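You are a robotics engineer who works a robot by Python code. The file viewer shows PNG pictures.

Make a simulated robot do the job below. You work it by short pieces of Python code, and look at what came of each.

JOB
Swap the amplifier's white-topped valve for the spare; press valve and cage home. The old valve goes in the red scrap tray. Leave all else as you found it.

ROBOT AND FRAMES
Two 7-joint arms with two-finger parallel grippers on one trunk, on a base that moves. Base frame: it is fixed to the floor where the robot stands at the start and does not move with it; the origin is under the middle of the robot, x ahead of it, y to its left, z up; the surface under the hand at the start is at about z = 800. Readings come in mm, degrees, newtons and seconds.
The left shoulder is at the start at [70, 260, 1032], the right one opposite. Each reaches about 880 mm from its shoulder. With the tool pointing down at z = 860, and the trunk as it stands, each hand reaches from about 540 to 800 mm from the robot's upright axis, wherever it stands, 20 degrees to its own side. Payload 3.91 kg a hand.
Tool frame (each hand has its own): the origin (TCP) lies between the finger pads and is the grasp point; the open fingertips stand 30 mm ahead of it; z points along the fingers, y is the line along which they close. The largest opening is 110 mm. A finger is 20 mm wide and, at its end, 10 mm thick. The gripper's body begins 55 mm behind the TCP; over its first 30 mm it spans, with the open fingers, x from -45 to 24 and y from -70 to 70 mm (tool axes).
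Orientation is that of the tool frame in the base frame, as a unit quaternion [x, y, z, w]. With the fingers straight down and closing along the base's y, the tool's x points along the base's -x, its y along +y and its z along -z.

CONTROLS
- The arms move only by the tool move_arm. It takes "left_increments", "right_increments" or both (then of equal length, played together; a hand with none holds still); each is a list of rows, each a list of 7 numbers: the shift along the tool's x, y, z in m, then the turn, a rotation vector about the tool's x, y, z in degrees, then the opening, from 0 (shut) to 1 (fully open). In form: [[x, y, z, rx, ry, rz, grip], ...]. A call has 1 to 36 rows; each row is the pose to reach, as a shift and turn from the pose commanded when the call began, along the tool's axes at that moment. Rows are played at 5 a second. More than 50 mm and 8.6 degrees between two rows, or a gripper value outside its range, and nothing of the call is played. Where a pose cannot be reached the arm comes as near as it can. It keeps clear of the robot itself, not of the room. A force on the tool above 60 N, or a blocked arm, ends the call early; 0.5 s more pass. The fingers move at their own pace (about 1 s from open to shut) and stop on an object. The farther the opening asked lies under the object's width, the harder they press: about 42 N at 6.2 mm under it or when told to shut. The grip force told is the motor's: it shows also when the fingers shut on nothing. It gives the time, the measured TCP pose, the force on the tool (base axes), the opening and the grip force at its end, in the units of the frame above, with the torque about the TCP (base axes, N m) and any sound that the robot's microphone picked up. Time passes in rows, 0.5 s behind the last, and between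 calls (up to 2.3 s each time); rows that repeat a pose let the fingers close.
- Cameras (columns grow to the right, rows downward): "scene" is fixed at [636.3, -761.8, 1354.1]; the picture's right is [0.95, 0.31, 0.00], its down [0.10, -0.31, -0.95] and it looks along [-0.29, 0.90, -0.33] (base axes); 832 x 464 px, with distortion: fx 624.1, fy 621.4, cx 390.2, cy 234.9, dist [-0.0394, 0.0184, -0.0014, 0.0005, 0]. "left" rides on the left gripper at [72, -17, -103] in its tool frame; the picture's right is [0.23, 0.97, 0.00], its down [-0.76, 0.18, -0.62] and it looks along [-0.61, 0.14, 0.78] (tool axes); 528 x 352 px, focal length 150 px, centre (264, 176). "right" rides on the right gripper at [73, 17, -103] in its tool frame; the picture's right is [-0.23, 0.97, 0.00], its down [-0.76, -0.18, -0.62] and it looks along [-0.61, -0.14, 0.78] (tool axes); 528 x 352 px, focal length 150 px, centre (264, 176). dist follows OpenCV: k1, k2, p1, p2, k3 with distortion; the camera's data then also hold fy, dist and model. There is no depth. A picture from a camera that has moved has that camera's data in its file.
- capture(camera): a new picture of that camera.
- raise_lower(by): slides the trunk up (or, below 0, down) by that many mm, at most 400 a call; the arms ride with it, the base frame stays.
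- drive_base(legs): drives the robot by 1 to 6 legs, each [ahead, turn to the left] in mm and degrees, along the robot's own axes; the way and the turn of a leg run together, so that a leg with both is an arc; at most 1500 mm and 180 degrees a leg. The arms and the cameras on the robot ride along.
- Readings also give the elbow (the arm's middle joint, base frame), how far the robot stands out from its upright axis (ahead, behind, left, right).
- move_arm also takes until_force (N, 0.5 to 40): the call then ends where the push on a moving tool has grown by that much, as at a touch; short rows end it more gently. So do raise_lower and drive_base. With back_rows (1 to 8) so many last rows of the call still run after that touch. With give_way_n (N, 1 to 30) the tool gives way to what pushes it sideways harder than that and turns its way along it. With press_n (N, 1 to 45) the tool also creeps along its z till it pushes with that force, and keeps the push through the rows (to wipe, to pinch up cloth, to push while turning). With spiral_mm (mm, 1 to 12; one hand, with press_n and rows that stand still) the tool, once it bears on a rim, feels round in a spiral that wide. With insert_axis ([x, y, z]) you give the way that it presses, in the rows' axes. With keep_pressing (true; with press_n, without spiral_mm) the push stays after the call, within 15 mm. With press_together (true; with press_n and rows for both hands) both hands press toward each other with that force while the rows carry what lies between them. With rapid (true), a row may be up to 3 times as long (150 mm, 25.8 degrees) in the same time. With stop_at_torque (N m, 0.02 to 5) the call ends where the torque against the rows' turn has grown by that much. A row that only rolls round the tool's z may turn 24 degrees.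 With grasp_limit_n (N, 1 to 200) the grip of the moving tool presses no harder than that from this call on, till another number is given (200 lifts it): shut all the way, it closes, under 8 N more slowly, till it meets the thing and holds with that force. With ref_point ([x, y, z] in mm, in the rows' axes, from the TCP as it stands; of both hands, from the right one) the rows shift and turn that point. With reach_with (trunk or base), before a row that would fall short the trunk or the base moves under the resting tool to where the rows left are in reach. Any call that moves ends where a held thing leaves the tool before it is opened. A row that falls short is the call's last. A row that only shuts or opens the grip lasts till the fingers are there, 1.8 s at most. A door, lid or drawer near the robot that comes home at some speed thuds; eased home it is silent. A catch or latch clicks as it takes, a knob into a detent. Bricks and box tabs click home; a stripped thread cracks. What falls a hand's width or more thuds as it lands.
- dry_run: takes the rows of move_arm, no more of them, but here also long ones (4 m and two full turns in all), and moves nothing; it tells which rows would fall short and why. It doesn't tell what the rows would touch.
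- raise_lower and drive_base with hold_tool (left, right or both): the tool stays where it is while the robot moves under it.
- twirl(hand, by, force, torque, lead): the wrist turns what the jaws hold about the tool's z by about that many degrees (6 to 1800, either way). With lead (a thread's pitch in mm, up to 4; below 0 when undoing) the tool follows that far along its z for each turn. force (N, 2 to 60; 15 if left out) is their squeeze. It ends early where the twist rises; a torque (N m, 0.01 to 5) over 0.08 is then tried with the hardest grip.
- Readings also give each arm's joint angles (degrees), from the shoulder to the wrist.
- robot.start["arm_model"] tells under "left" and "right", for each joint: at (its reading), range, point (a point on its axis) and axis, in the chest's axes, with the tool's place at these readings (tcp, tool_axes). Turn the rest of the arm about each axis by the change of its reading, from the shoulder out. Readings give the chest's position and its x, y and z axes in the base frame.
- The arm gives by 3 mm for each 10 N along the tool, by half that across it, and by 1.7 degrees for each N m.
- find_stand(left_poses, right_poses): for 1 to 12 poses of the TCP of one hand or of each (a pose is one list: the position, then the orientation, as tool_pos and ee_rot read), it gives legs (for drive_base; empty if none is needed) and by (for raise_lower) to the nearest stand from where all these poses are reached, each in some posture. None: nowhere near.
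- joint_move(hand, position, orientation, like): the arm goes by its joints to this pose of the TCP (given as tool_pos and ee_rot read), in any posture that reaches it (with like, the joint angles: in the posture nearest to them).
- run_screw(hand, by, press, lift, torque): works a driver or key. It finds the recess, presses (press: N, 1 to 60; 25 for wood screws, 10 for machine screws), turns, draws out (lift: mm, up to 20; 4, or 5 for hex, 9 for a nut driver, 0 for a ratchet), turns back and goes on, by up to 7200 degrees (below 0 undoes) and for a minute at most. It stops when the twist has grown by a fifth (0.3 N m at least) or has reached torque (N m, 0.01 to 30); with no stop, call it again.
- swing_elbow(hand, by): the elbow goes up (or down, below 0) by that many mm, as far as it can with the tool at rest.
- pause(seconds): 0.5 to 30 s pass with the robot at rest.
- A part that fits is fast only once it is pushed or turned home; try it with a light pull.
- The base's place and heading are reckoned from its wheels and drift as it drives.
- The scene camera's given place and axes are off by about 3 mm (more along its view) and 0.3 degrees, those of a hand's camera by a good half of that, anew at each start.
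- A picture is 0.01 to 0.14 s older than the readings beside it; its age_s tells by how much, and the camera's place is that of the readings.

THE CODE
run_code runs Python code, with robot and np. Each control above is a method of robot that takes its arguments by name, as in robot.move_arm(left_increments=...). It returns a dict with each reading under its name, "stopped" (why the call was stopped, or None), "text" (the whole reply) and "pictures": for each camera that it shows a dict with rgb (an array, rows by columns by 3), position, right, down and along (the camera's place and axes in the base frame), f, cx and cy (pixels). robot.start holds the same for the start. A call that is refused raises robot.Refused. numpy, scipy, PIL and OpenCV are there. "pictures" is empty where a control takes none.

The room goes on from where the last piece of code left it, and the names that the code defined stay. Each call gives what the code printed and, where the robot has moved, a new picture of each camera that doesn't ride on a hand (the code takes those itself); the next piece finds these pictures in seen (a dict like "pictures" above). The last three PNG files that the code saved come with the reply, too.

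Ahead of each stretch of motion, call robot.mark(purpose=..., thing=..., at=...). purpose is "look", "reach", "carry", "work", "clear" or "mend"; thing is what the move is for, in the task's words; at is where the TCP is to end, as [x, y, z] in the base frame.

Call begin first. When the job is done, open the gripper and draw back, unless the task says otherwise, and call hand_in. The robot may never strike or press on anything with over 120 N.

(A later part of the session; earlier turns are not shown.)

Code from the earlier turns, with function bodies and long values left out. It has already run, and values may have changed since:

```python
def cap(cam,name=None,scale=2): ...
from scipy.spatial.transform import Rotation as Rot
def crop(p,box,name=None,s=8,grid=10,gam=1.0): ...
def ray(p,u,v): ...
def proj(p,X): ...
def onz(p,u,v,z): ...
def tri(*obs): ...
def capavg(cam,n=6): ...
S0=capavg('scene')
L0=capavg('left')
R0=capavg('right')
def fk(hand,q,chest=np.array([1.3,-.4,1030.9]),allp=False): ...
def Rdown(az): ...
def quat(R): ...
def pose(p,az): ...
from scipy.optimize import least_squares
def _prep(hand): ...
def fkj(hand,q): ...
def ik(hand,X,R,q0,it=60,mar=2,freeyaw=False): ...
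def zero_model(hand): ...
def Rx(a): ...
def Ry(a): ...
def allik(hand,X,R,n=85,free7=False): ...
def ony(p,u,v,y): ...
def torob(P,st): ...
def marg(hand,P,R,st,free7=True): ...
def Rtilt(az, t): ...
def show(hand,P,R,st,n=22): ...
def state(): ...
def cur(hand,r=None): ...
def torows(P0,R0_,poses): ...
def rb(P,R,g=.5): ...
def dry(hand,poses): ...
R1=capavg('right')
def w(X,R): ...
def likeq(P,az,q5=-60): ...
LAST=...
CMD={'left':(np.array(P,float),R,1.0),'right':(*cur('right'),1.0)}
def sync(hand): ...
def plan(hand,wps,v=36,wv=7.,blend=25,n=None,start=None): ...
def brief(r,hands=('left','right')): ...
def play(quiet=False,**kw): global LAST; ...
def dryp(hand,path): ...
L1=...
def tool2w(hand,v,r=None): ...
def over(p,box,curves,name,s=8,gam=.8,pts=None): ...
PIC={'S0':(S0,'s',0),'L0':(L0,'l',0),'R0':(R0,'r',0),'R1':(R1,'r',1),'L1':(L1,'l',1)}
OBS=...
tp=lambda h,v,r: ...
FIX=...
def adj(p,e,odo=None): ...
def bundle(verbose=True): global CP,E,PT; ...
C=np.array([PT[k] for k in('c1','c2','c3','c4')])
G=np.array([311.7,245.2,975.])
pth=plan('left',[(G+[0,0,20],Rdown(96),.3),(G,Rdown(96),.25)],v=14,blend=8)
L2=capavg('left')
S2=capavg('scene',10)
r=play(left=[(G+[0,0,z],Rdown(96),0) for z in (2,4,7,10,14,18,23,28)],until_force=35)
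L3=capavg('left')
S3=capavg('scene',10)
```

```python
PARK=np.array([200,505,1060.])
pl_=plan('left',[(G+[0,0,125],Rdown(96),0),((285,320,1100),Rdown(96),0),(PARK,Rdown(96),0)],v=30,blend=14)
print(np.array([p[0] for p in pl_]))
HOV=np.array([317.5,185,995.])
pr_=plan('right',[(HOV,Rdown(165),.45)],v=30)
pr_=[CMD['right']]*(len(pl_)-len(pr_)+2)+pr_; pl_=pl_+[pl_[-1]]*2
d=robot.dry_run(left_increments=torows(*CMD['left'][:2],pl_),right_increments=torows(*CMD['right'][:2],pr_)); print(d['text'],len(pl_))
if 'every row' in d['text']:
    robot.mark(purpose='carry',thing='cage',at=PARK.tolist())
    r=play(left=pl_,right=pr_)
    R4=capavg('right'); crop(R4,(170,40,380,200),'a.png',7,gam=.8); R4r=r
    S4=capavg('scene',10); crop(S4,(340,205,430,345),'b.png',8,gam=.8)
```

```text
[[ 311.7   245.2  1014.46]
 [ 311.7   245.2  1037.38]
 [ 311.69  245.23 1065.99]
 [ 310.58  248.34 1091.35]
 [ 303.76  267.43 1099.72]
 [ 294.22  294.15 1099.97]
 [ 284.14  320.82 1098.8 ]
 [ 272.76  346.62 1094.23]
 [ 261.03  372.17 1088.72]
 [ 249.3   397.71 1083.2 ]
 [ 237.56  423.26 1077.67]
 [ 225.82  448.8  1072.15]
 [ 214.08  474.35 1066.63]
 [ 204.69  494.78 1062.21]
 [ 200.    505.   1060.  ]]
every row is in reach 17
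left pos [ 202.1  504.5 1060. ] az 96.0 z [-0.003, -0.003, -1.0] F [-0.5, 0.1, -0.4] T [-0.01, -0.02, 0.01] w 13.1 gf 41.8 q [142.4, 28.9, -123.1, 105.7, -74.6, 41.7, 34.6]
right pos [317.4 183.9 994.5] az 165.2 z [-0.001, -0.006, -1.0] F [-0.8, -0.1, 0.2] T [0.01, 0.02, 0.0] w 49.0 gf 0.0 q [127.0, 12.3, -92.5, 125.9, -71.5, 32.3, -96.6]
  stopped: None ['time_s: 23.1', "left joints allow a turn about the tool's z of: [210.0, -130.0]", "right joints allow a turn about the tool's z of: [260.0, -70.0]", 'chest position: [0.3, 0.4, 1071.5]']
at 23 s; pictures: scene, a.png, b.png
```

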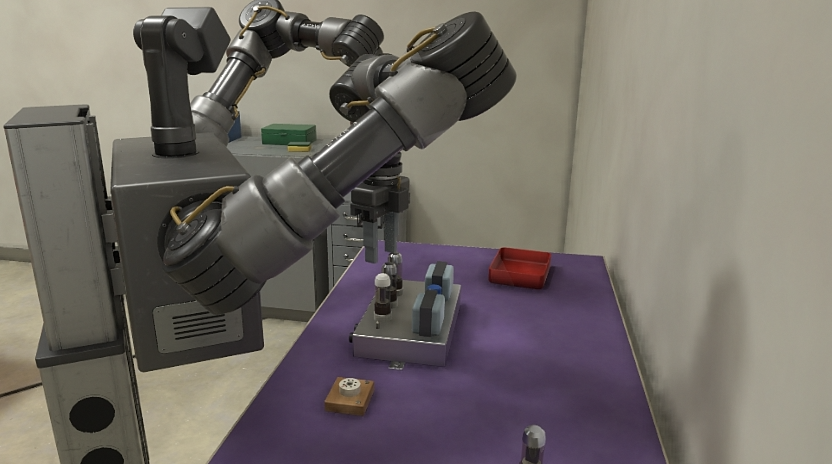

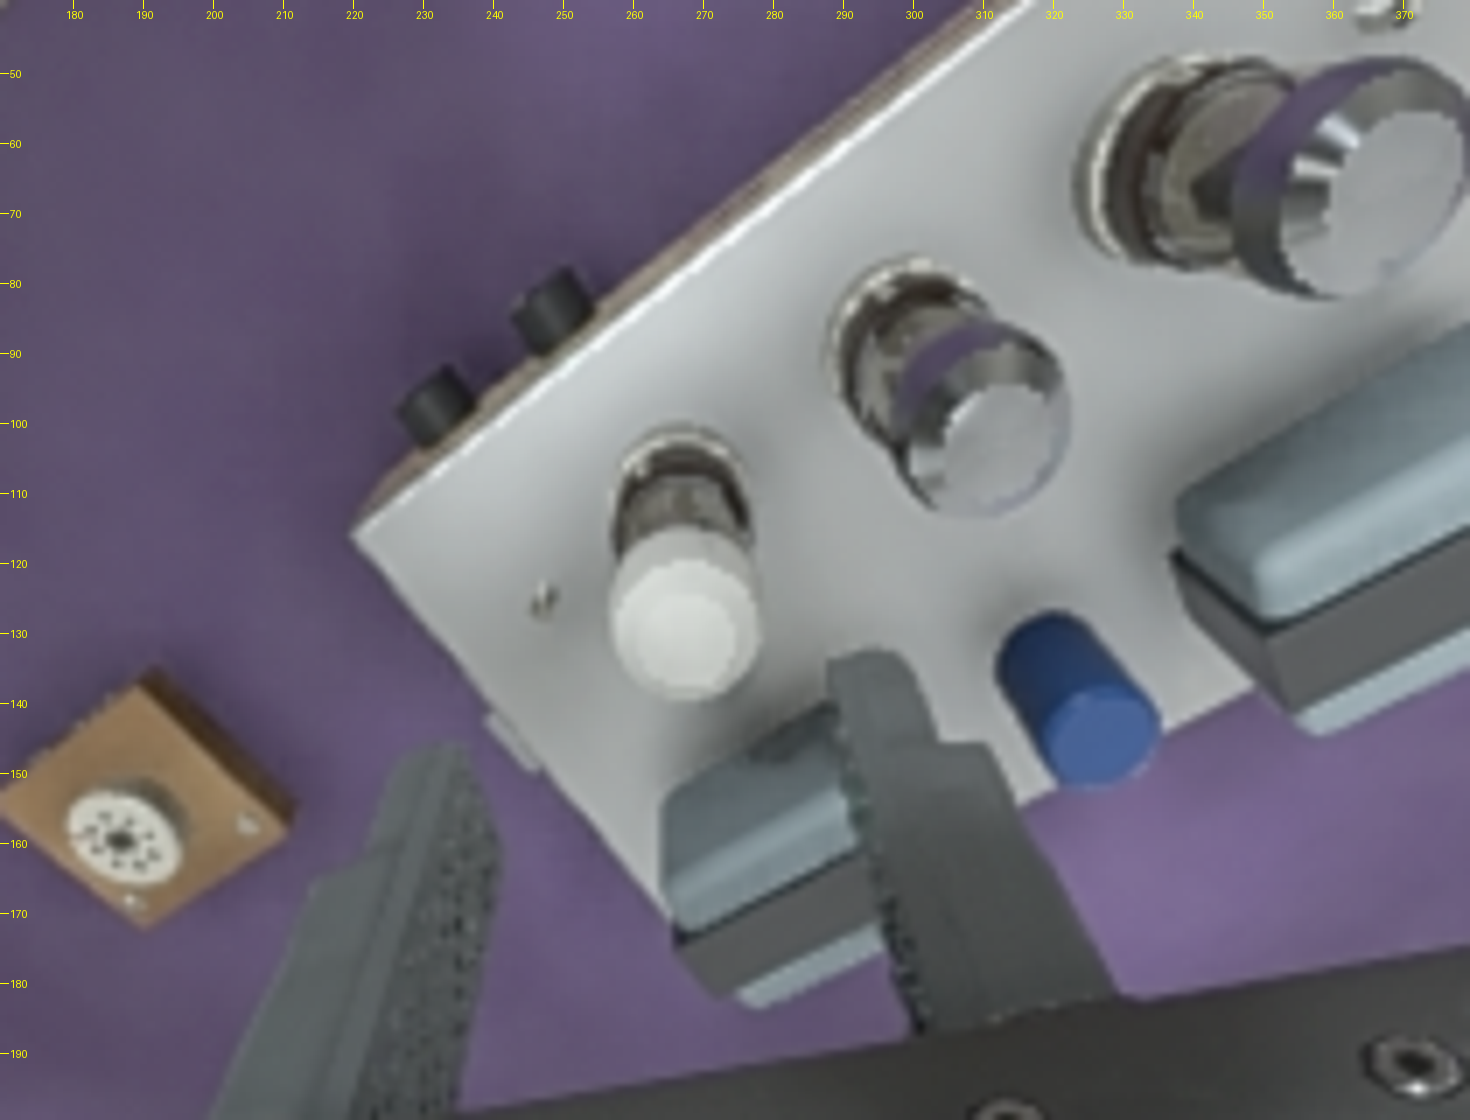

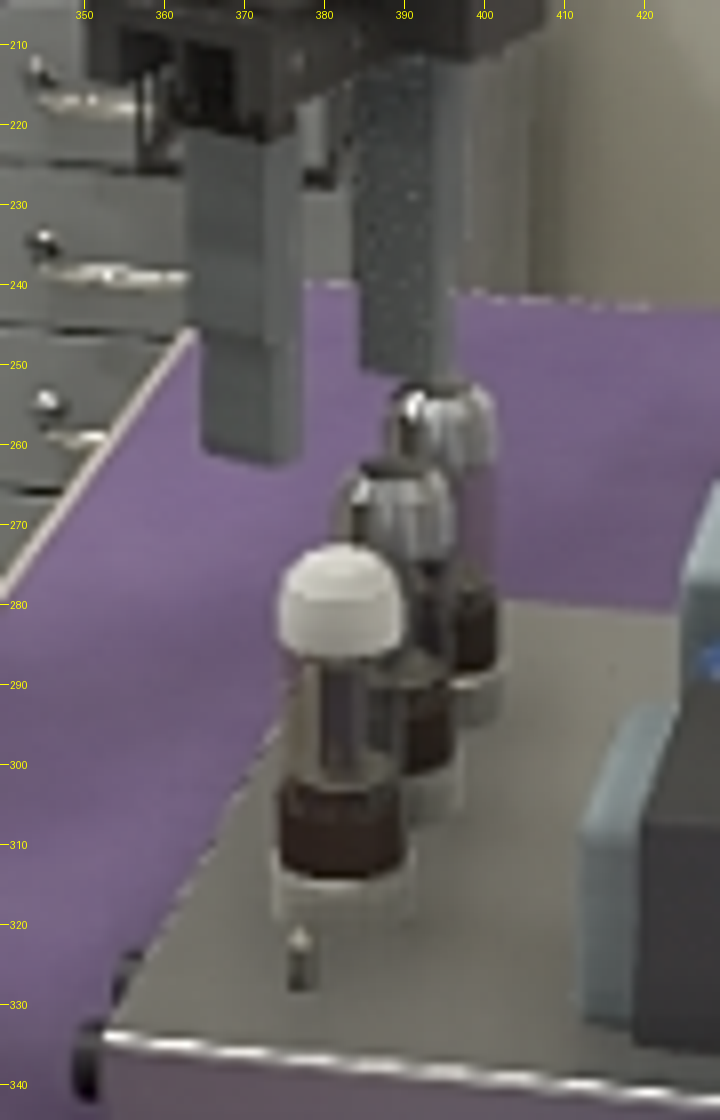

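```python
PIC['R4']=(R4,'r',1); PIC['L2']=(L2,'l',1)
OBS['tsock'].append(('R4',186.7,159.5)); OBS['ch1'].append(('R4',220,116)); OBS['blue'].append(('R4',326.7,144.7))
OBS['blue'].append(('L2',322.3,143.3)); OBS['ch3'].append(('L2',392.5,34.5)); OBS['bush2'].append(('L2',283.3,35.2))
OBS['pin1']=[('S0',377,321.3),('R4',246.7,126.3)]
OBS['vtop']=[('S0',382.2,274.3),('R4',267.3,131.3)]
OBS['v2top']=[('S0',389,263.7),('R4',312,103.5)]
OBS['v3top']=[('S0',395,253.7),('R4',368.5,67.5)]
FIX+= [('S0',tp('right',[0,-34.5,30],R4r),369.7,262.2),('S0',tp('right',[0,24.5,30],R4r),389,251.2),('R4',tp('right',[10,-29.5,30],R4r),231.5,146.2),('R4',tp('right',[10,29.5,30],R4r),293,132.7)]
bundle()
def cal(p,c): return adj(p,E[c])
def circ(c,r,z,n=48):
    a=np.linspace(0,2*np.pi,n+1); return np.c_[c[0]+r*np.cos(a),c[1]+r*np.sin(a),z+0*a]
V=PT['vtop'].copy()
def scn(p):
    q=dict(CP['S0']); q['rgb']=p['rgb']; return q
cs=[circ(V,15,843),circ(V,15,853),circ(V,14,872),circ(V,13,912),circ(V,13,924),circ(V,8,930)]
over(cal(R4,'r'),(235,85,305,150),cs,'a.png',14); over(scn(S4),(360,260,410,335),cs,'b.png',14); crop(R4,(235,85,305,150),'c.png',14,gam=.7)
```

```text
{'s': array([-0.71,  0.8 ,  2.72, -0.23,  0.03, -0.09]), 'l': array([-0.81, -1.14,  2.14, -0.14,  0.01,  0.1 ]), 'r': array([-1.54,  1.72,  1.81,  0.  ,  0.21,  0.03])} [-0.23  0.58  0.13] rms 0.2824100956500108
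tsock [329.66  -5.46 829.31] 0.1
ch1 [288.74 117.69 843.18] 0.2
ch2 [444.25 133.45 842.95] 0.2
ch3 [419.85 380.84 841.83] 0.6
ch4 [262.8  363.6  841.05] 0.7
c1 [293.98 159.55 937.99] 0.5
c2 [345.93 164.33 938.76] 1.5
c3 [328.15 329.42 939.81] 0.2
c4 [277.3  324.51 938.87] 0.3
cb1 [295.48 159.95 845.2 ] 0.8
cb2 [345.9  165.74 845.39] 0.3
bush1 [320.86 149.43 860.45] 0.7
bush2 [302.28 338.51 855.8 ] 0.3
blue [395.07 253.01 886.47] 0.5
tab1 [366.75 113.15 800.14] 0.1
tab2 [338.97 384.87 801.88] 0.0
pin1 [320.7  150.84 855.7 ] 0.0
vtop [317.15 189.   927.89] 0.2
v2top [312.42 244.11 926.26] 0.1
v3top [306.92 299.87 925.02] 0.3
[[0.4, -0.8], [-0.3, -0.6], [-0.3, 0.4], [-0.2, 0.3], [0.6, 0.1], [-0.3, -0.3], [0.6, 0.2], [-0.1, -0.1], [-0.0, -0.1], [-0.2, 0.5], [0.3, -0.4], [-0.8, -0.0]]
at 23 s; pictures: a.png, b.png, c.png
```

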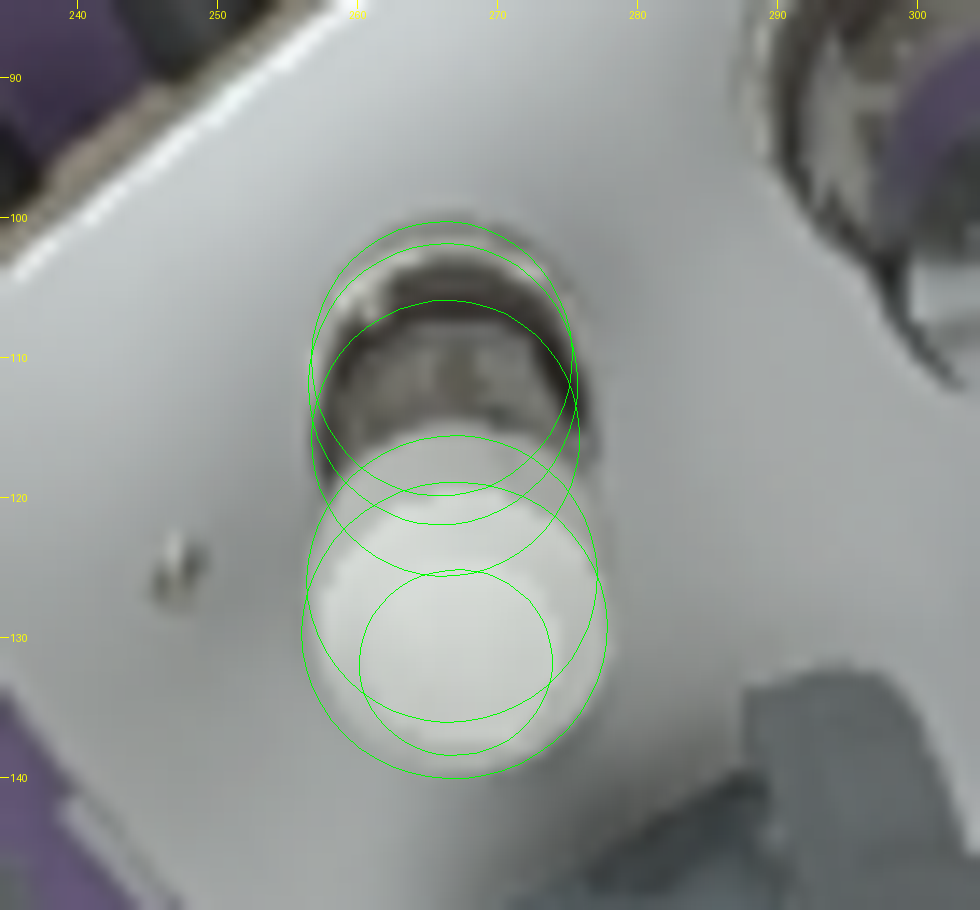

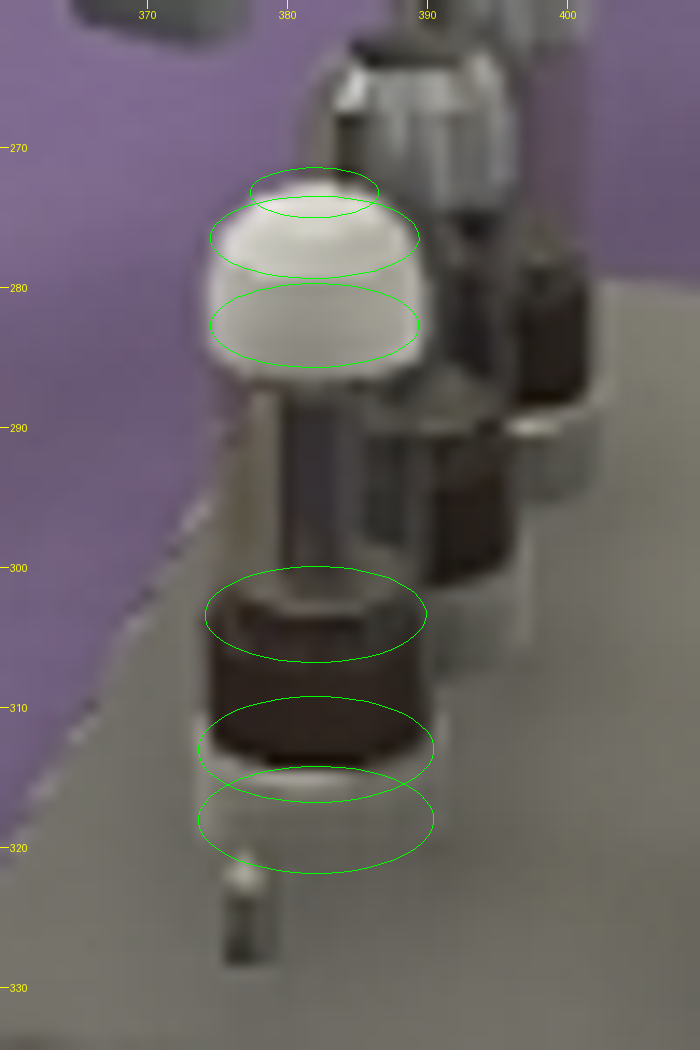

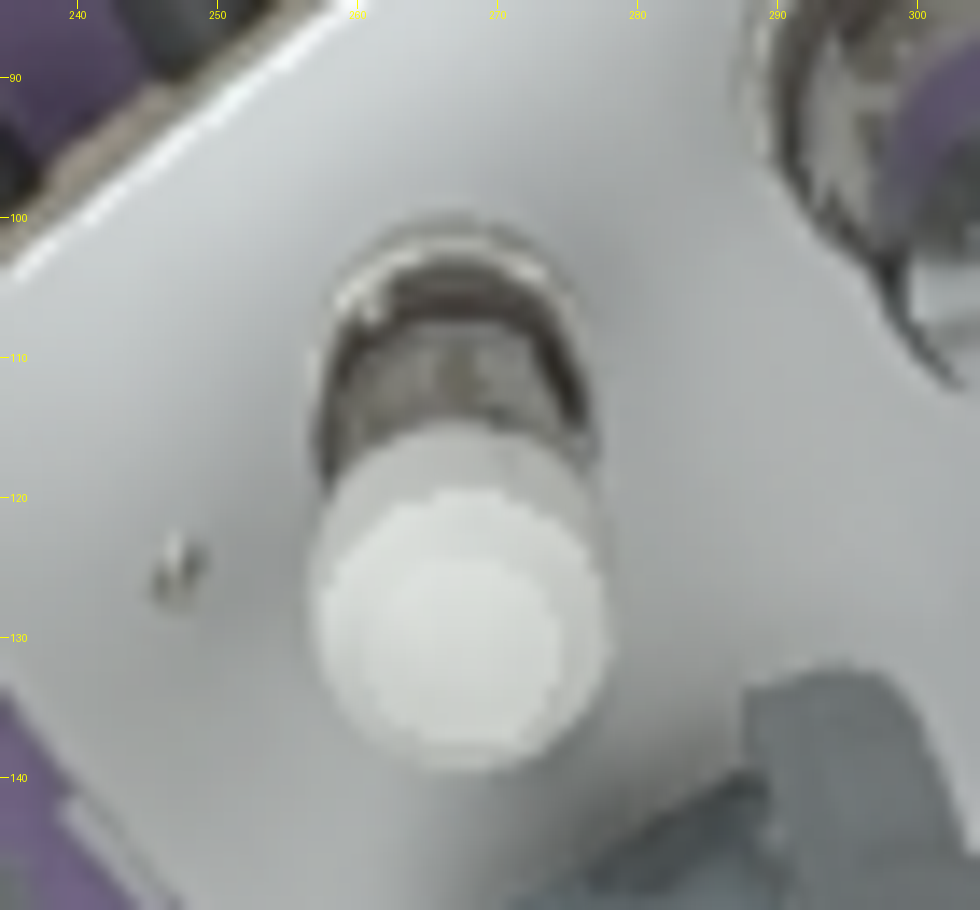

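```python
GV=np.array([317.4,190.,891.]); AZ=180
robot.mark(purpose='reach',thing='white-topped valve',at=GV.tolist())
pth=plan('right',[(GV+[0,0,80],Rdown(AZ),.35),(GV,Rdown(AZ),.35)],v=16,wv=6,blend=5)
r=play(right=pth)
R5=capavg('right'); R5r=r; S5=capavg('scene',10)
V=np.array([317.4,189.6,0]); cs=[circ(V,15.5,843),circ(V,15.5,856.5),circ(V,14,878),circ(V,13,910.5),circ(V,13,922.5)]
over(cal(R5,'r'),(205,105,335,215),cs,'a.png',9); crop(R5,(205,105,335,215),'c.png',9,gam=.7); crop(S5,(340,235,430,345),'b.png',8,gam=.8)
```

```text
right pos [317.2 188.7 891.9] az -179.9 z [-0.004, -0.0, -1.0] F [0.2, -0.1, -0.3] T [-0.02, 0.03, 0.0] w 38.0 gf 0.0 q [115.2, 8.4, -100.5, 129.0, -68.8, 15.3, -108.6]
  stopped: None ['time_s: 25.6', "right joints allow a turn about the tool's z of: [280.0, -60.0]", 'chest position: [0.3, 0.3, 1071.7]']
at 26 s; pictures: scene, a.png, c.png, b.png
```

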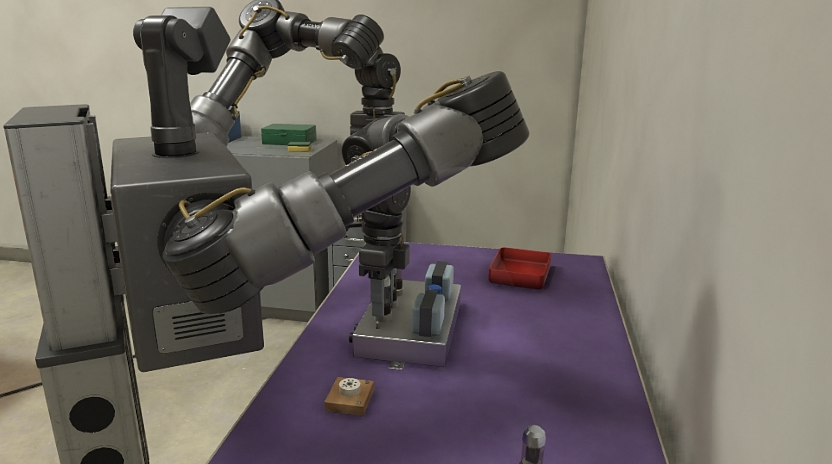

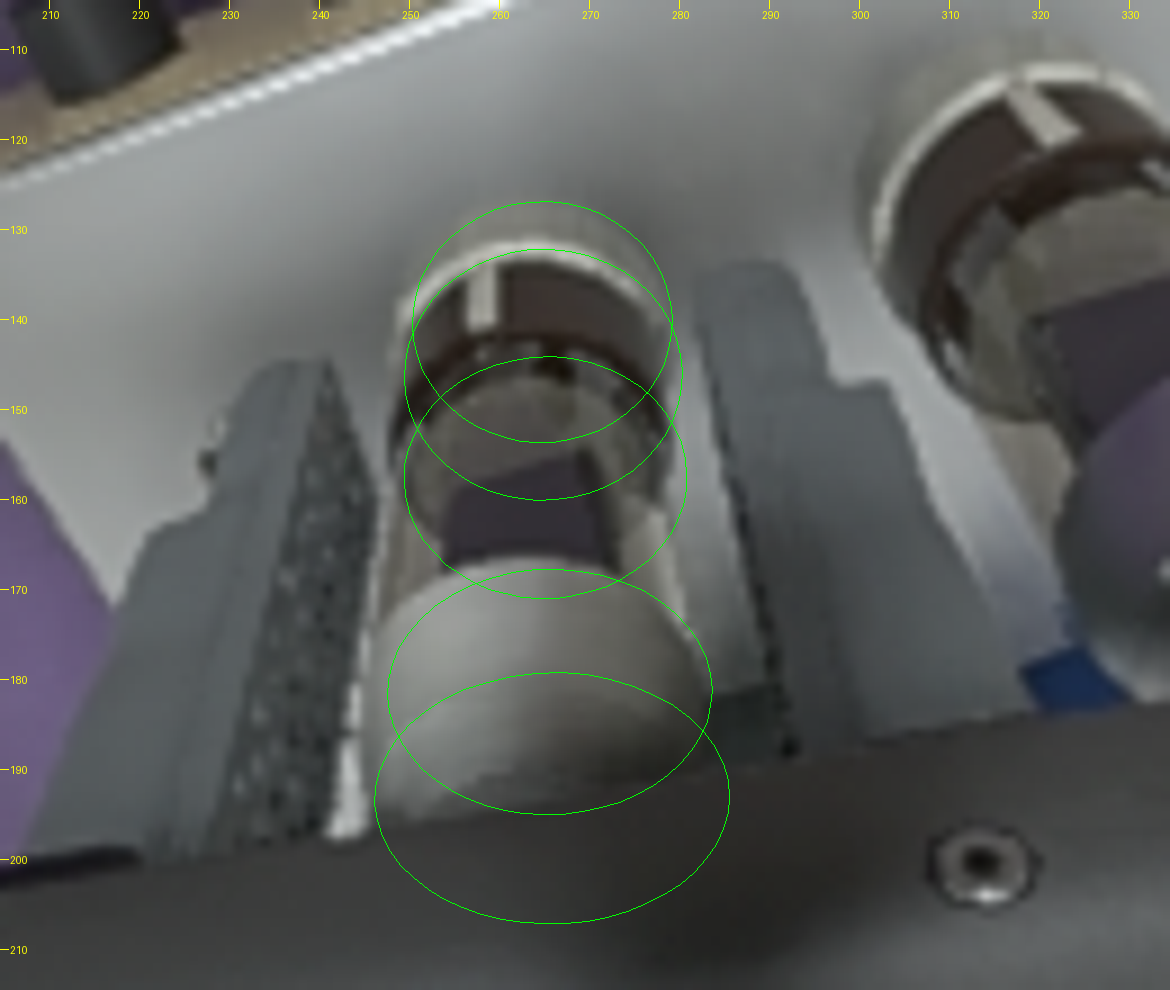

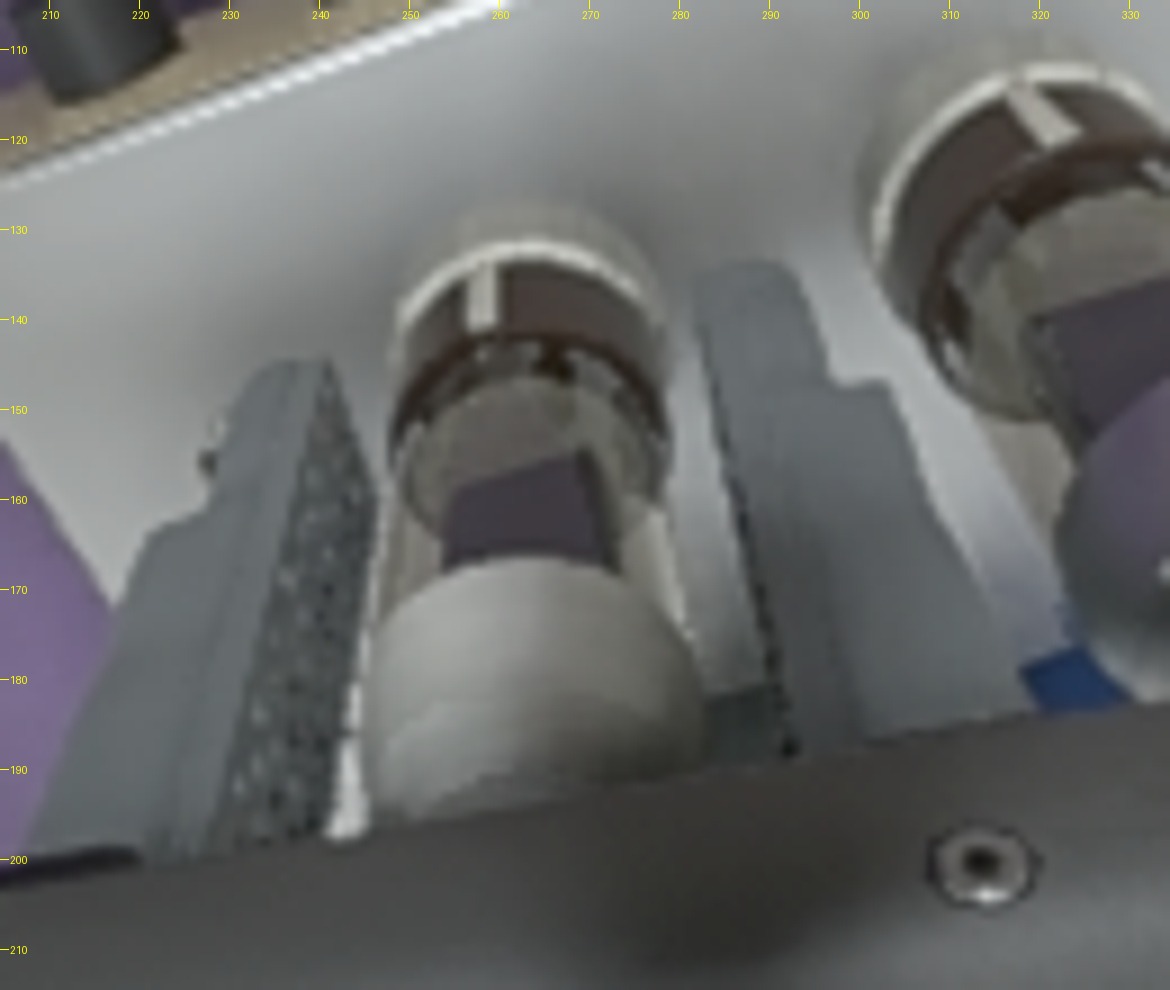

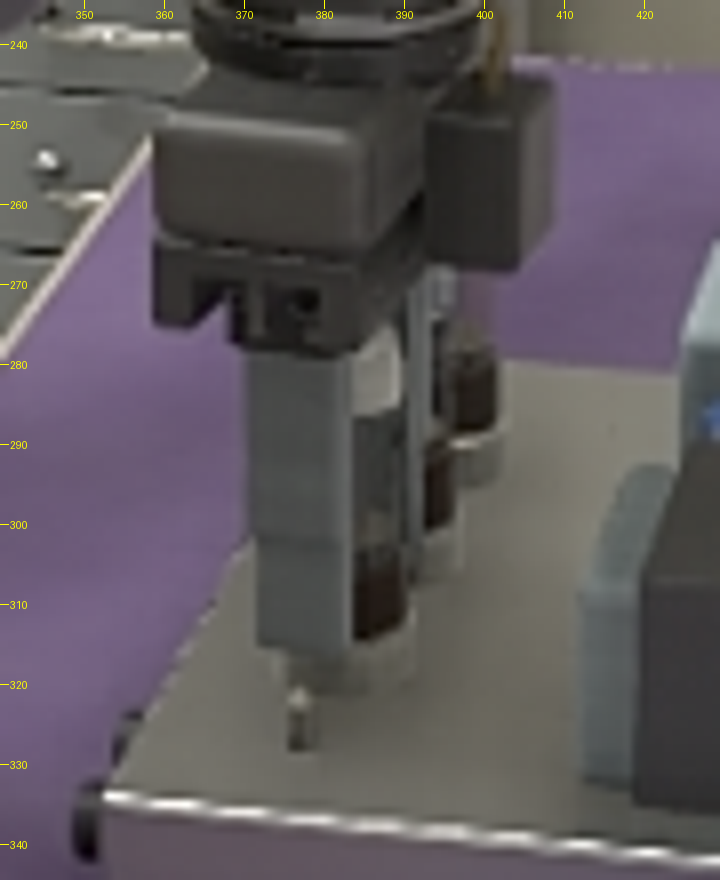

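```python
r=play(right=[(GV,Rdown(AZ),0)],grasp_limit_n=30)
R6=capavg('right',10); R6r=r; S6=capavg('scene',10)
if 24<r['right_gripper_width']<31 and np.hypot(*r['right_force'][:2])<8:
    robot.mark(purpose='work',thing='white-topped valve',at=(GV+[0,0,30]).tolist())
    r=play(right=[(GV+[0,0,z],Rdown(AZ),0) for z in (2,4,7,10,14,19,24,30)],until_force=35)
    R7=capavg('right',10); R7r=r; S7=capavg('scene',10)
    crop(R6,(205,105,335,215),'a.png',9,gam=.7); crop(R7,(205,105,335,215),'c.png',9,gam=.7); crop(S7,(350,255,420,335),'b.png',12,gam=.8)
```

```text
right pos [317.4 188.9 891.7] az -179.9 z [-0.002, -0.002, -1.0] F [1.7, 0.8, 0.4] T [0.05, -0.04, 0.03] w 28.2 gf 27.4 q [115.3, 8.3, -100.5, 129.0, -68.9, 15.3, -108.5]
  stopped: None ['time_s: 26.6', 'left_mean force: [-0.02, 0.19, -1.54]', 'right_mean force: [1.04, 0.17, -0.04]', "right joints allow a turn about the tool's z of: [280.0, -60.0]", 'chest position: [0.8, 0.5, 1071.7]']
right pos [316.9 187.7 921.2] az 180.0 z [-0.002, -0.002, -1.0] F [0.0, 0.7, -0.5] T [0.02, 0.02, -0.03] w 28.2 gf 26.9 q [119.4, 9.4, -98.8, 128.7, -68.4, 20.3, -108.8]
  stopped: None ['time_s: 28.8', "right joints allow a turn about the tool's z of: [280.0, -60.0]", 'chest position: [0.3, 0.7, 1072.3]', 'heard: pop']
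at 29 s; pictures: scene, a.png, c.png, b.png
```

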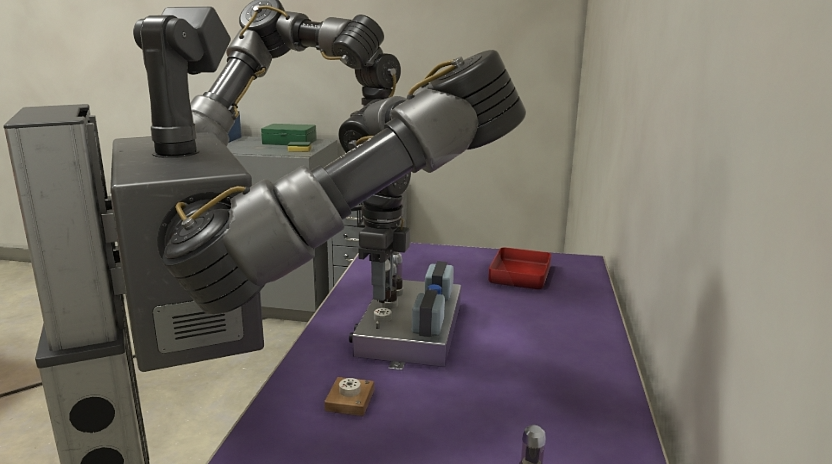

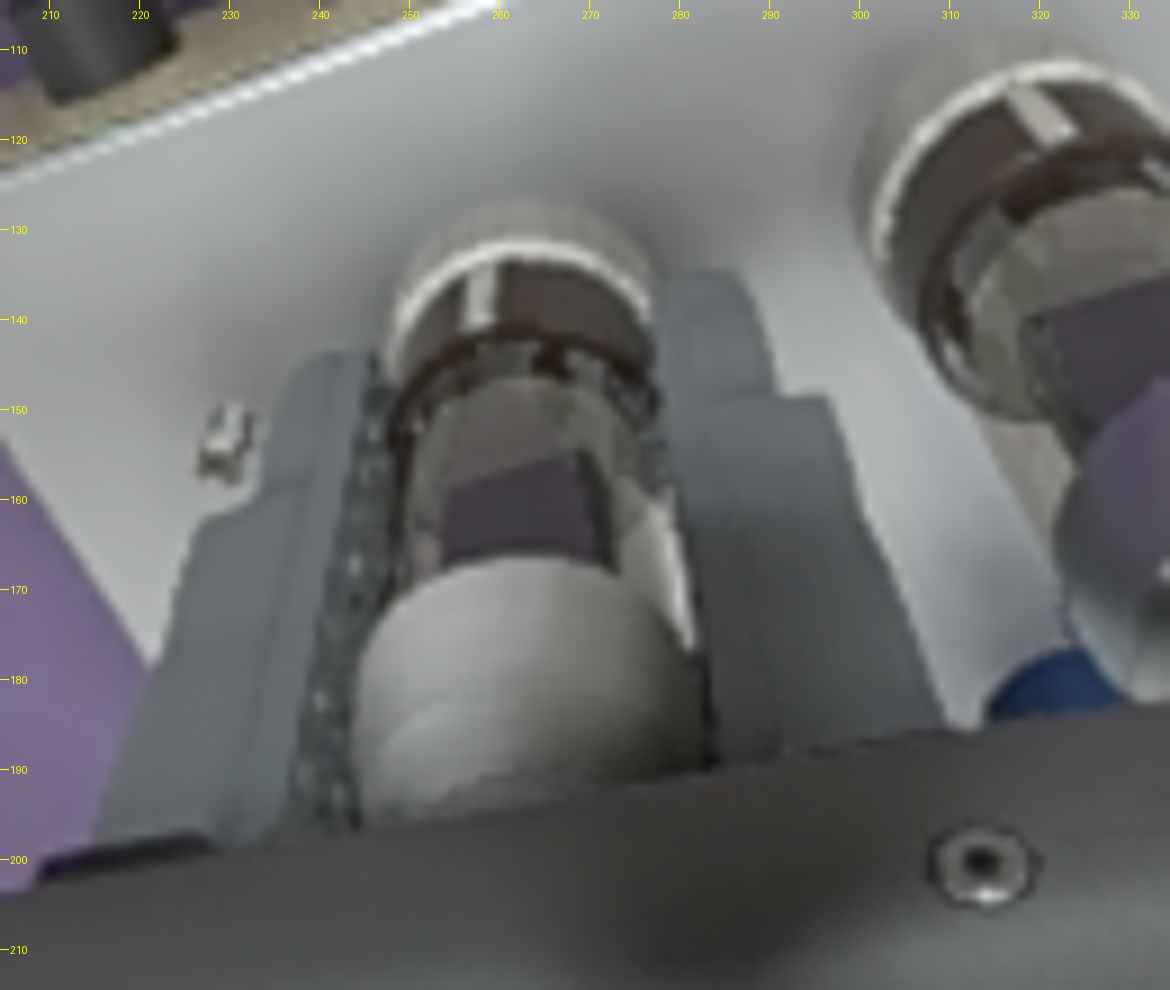

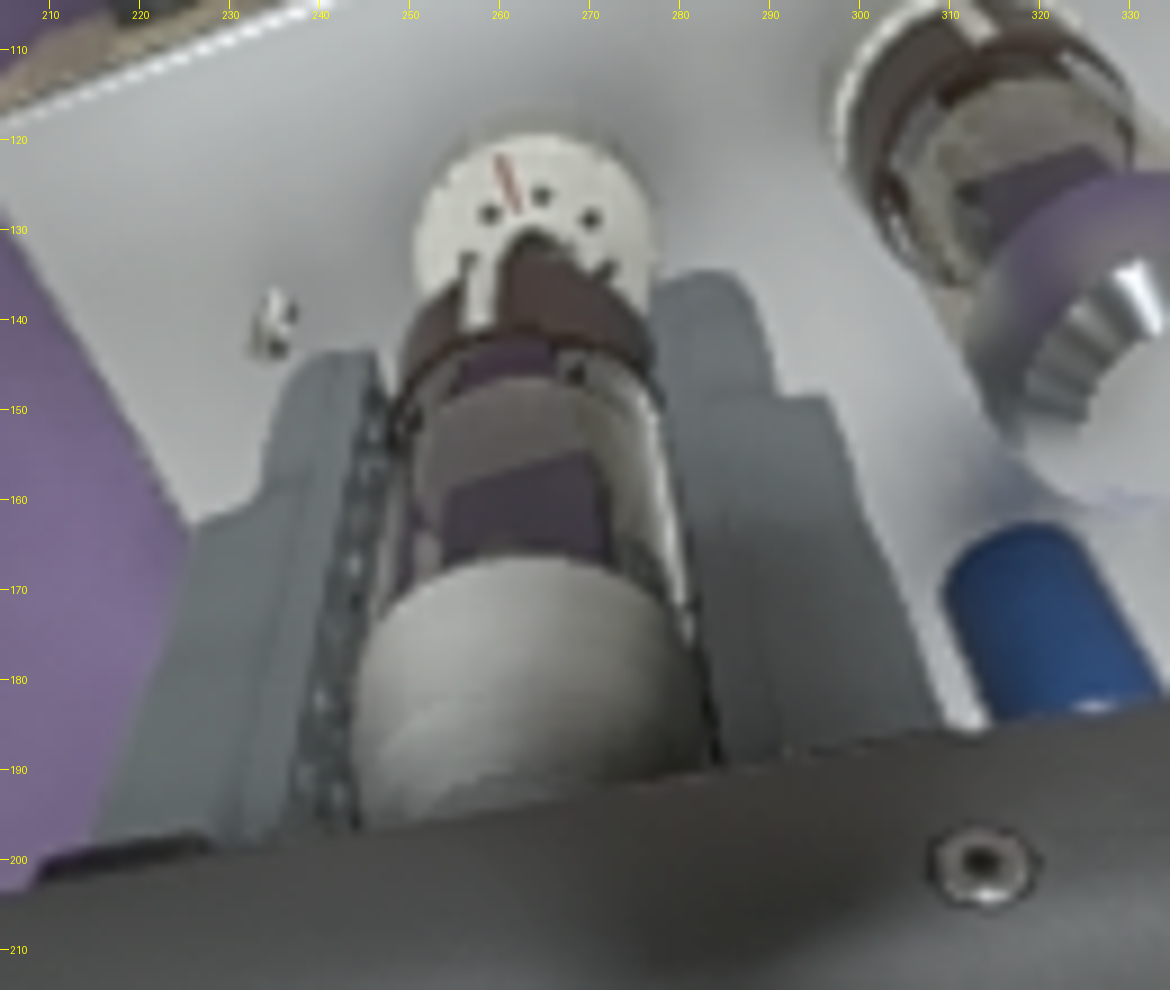

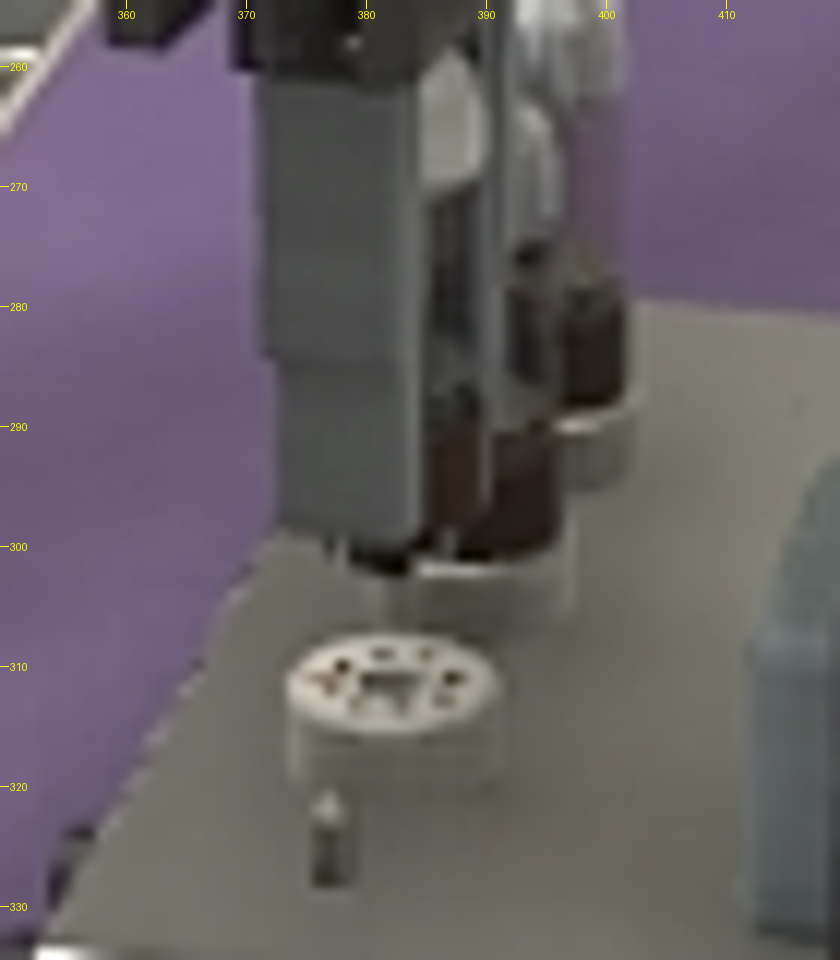

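```python
c7=cal(R7,'r')
a,b=onz(c7,260,121.7,856.5),onz(c7,262.1,128,856.5); print('red line',a,b,np.degrees(np.arctan2(*(a-b)[1::-1]))%360)
Hs=np.array([onz(c7,u,v,856.5) for u,v in((256.5,133.4),(258.9,128.3),(264.7,126.2),(270.1,128.9),(271.8,134.4))]); print(Hs)
def fh(x): 
    an=np.radians(x[3]+np.array([67.5,22.5,-22.5,-67.5,-112.5])); return (np.c_[x[0]+x[2]*np.cos(an),x[1]+x[2]*np.sin(an)]-Hs[:,:2]).ravel()
s=least_squares(fh,[317,188,9,212]); print(s.x,s.fun)
print('spigot tip',ony(CP['S0'],381.8,302.3,184))
L7=capavg('left')
crop(S7,(480,238,560,298),'a.png',12); crop(L0,(265,120,345,185),'b.png',12); crop(L7,(264,0,528,250),'c.png',4,grid=20)
```

```text
red line [303.12 188.3  856.5 ] [310.6  188.93 856.5 ] 184.80733994597506
[[315.39 181.08 856.5 ]
 [310.12 185.29 856.5 ]
 [309.24 192.27 856.5 ]
 [313.68 197.6  856.5 ]
 [320.61 198.24 856.5 ]]
[317.98 189.65   9.02 185.89] [ 0.01 -0.07 -0.07  0.08  0.1  -0.04  0.01 -0.02 -0.05  0.05]
spigot tip [318.37 184.   876.53]
at 29 s; pictures: a.png, b.png, c.png
```

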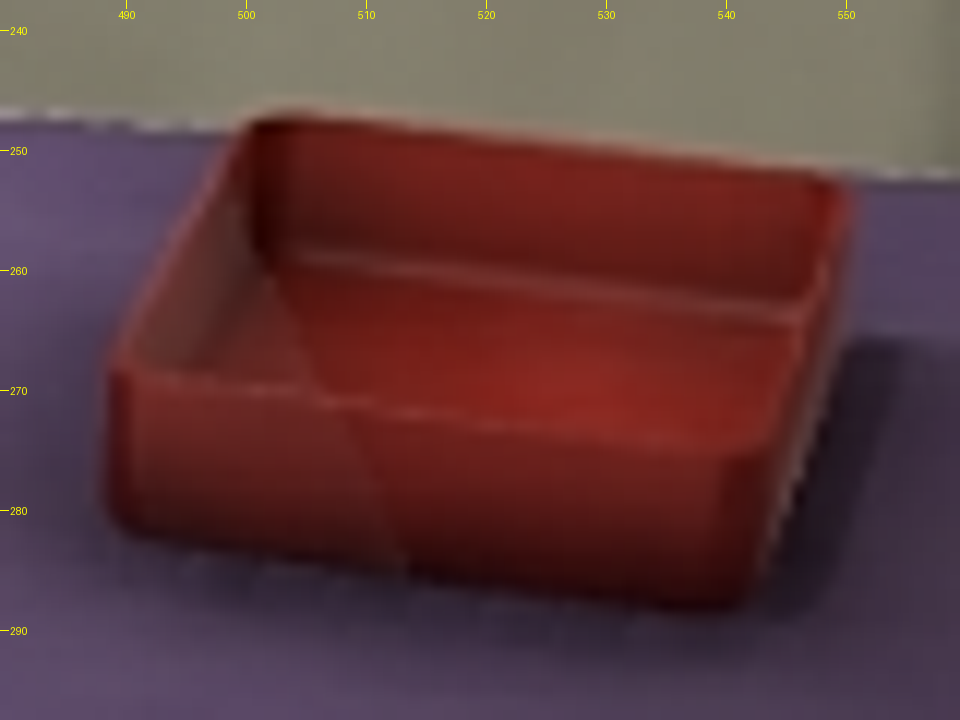

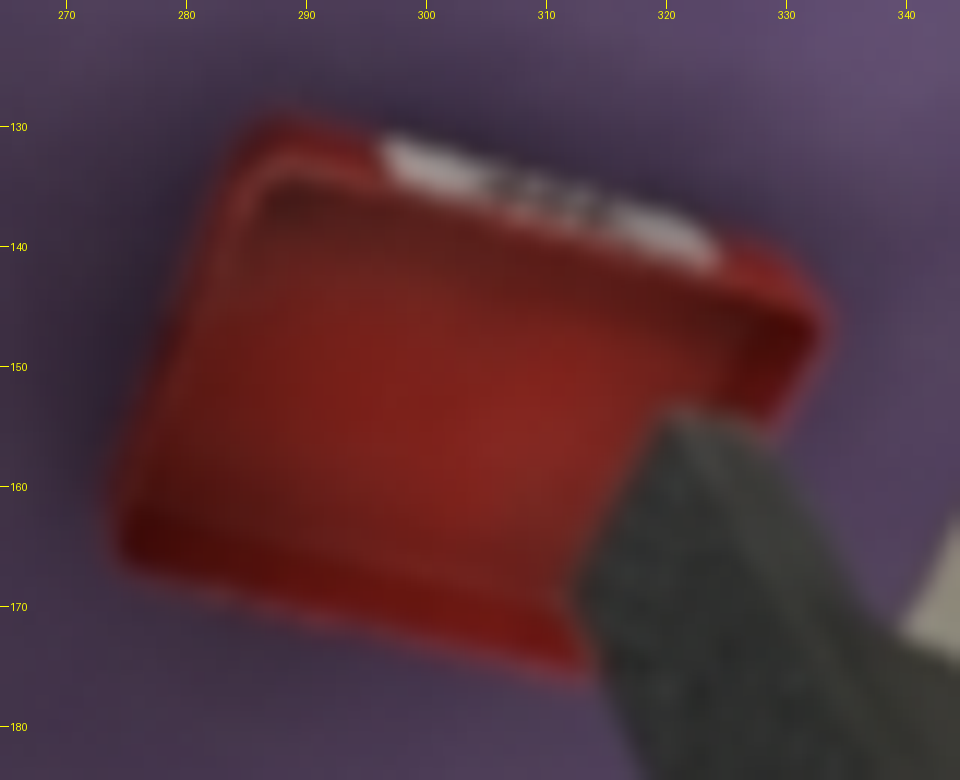

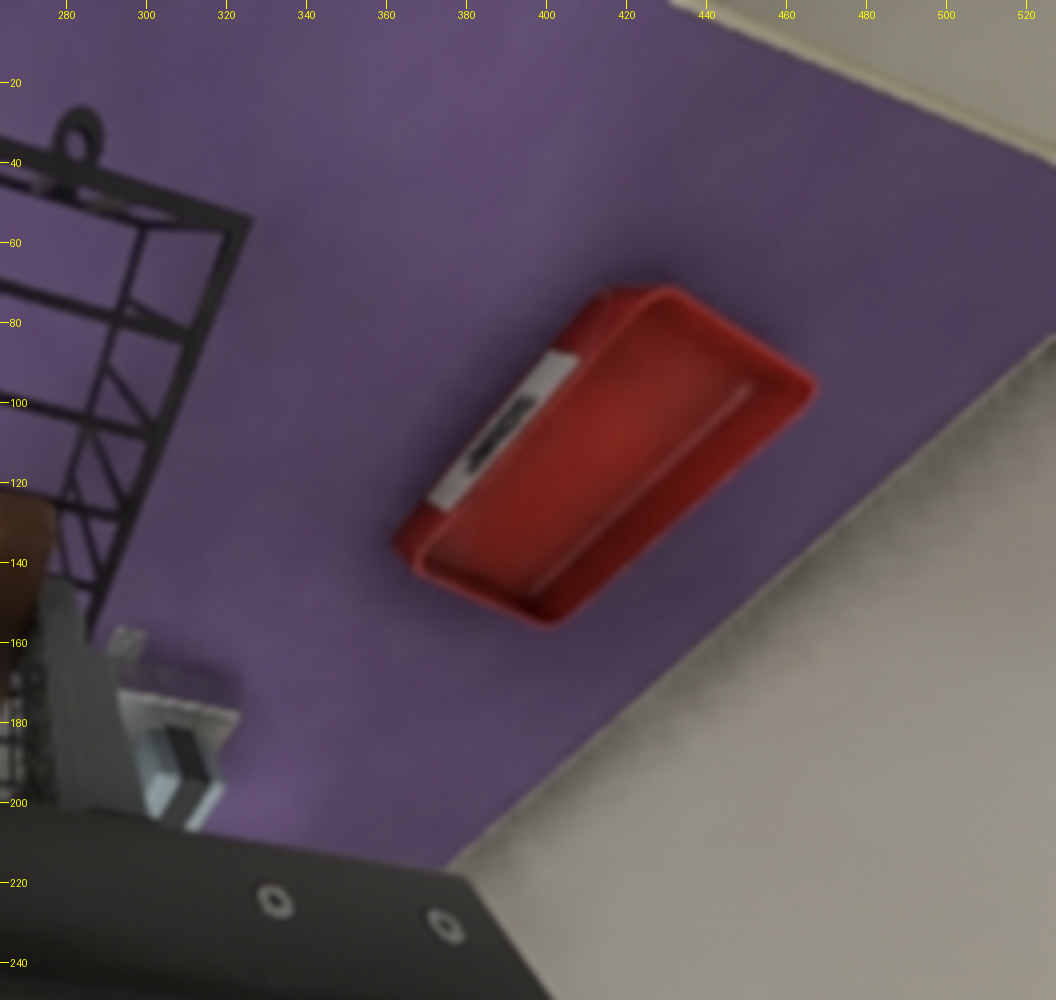

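```python
l7=cal(L7,'l'); s_=CP['S0']
TC=[tri((s_,487.5,268.3),(l7,365.5,142),(CP['L0'],285.7,132.2)),tri((s_,543.3,275),(l7,401,156.5),(CP['L0'],272,166.5)),tri((s_,551,252),(l7,469,95)),tri((s_,500.5,246.5),(l7,429.5,69.5),(CP['L0'],335,145))]
for t in TC: print(t)
TRAY=np.mean([t[0] for t in TC],0); print(TRAY)
st=(0.5,0.4,40.5,1072)
FL=np.diag([-1.,-1,1])
for az,t,tip in((85,48,(515,600,812)),(80,45,(515,595,812)),(88,52,(515,605,812))):
    R=Rtilt(az,t)@FL; P=np.array(tip)-46*R[:,2]
    print(az,t,P,'body low',P+R@[-45,0,-55],P+R@[-24,70,-55],P+R@[-24,-70,-55]); show('right',P,R,st)
```

```text
(array([456.1, 502.5, 834.9]), [array([ 0.7, -0.4]), array([-0.1, -0.2]), array([-0.2, -0.6])])
(array([573.9, 498.2, 833.9]), [array([-0.1,  0.5]), array([0.6, 0.6]), array([ 0.4, -0.3])])
(array([578.8, 648.6, 832.5]), [array([-0.3,  0.3]), array([0.8, 0. ])])
(array([462.1, 652.1, 833.6]), [array([ 0.4, -0.4]), array([-0.6, -0.2]), array([-0.2, -0.1])])
[517.73 575.35 833.73]
85 48 [512.02 565.95 842.78] body low [505.83 495.23 846.14] [576.79 503.13 861.75] [437.33 515.33 861.75]
right [512.02 565.95 842.78] rob [ 756.   98. -229.]
    [  79.   -5.  -72.   41.  -44.  -15. -105.] 18 elbow [ 439. -197.  -60.]
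    [ 87.  -5. -96.  45. -36.  -3. -86.] 18 elbow [ 444. -200.  -26.]
    [  91.   -5. -111.   47.  -28.    3.  -72.] 18 elbow [ 444. -196.   -2.]
    [  95.   -7. -124.   49.  -20.    6.  -61.] 16 elbow [ 442. -188.   18.]
    [  98.   -9. -135.   50.  -12.    8.  -50.] 12 elbow [ 439. -177.   33.]
    [ 101.  -12. -146.   51.   -4.    9.  -40.] 1 elbow [ 434. -164.   45.]
    [  66.  -11.  -28.   41.  -44.  -43. -144.] 12 elbow [ 417. -172. -127.]
    [  60.  -16.  -12.   45.  -36.  -55. -164.] 7 elbow [ 399. -148. -153.]
    [  58.  -20.   -5.   47.  -28.  -60. -177.] 3 elbow [ 386. -128. -164.]
80 45 [509.35 562.97 844.53] body low [497.07 493.33 851.6 ] [568.59 495.8  866.45] [430.71 520.11 866.45]
right [509.35 562.97 844.53] rob [ 752.   97. -227.]
    [ 85.  -6. -85.  43. -44. -12. -89.] 17 elbow [ 441. -189.  -33.]
    [  91.   -7. -106.   46.  -36.   -2.  -72.] 16 elbow [ 442. -186.   -2.]
    [  96.   -8. -120.   49.  -28.    4.  -59.] 15 elbow [ 440. -178.   21.]
    [  99.  -11. -132.   50.  -20.    7.  -48.] 12 elbow [ 436. -168.   38.]
    [ 102.  -13. -143.   51.  -12.    9.  -38.] 4 elbow [ 431. -155.   51.]
    [  66.  -12.  -31.   43.  -44.  -48. -137.] 11 elbow [ 417. -168. -122.]
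    [  61.  -16.  -18.   46.  -36.  -58. -154.] 7 elbow [ 402. -149. -148.]
    [  58.  -19.  -12.   49.  -28.  -62. -167.] 4 elbow [ 389. -133. -161.]
    [  57.  -22.   -7.   50.  -20.  -65. -178.] 1 elbow [ 380. -118. -167.]
88 52 [513.73 568.77 840.32] body low [511.26 497.77 838.72] [581.66 508.25 855.27] [441.75 513.14 855.27]
right [513.73 568.77 840.32] rob [ 759.   99. -232.]
    [  71.   -6.  -50.   41.  -44.  -24. -128.] 17 elbow [ 430. -197. -103.]
    [  81.   -3.  -83.   44.  -36.   -6. -100.] 20 elbow [ 442. -211.  -56.]
    [  86.   -3. -101.   47.  -28.    0.  -85.] 20 elbow [ 445. -211.  -29.]
    [  91.   -4. -115.   49.  -20.    4.  -72.] 19 elbow [ 446. -206.   -7.]
    [  95.   -6. -127.   50.  -12.    6.  -61.] 17 elbow [ 444. -197.   11.]
    [  98.   -9. -139.   51.   -4.    7.  -50.] 8 elbow [ 441. -184.   26.]
    [  66.   -9.  -34.   41.  -44.  -34. -142.] 14 elbow [ 420. -185. -126.]
    [  59.  -17.   -9.   44.  -36.  -51. -170.] 6 elbow [ 395. -148. -161.]
    [ 56. -21.   1.  47. -28. -57. 175.] 2 elbow [ 381. -124. -170.]
at 29 s; pictures: none, as the robot has not moved
```

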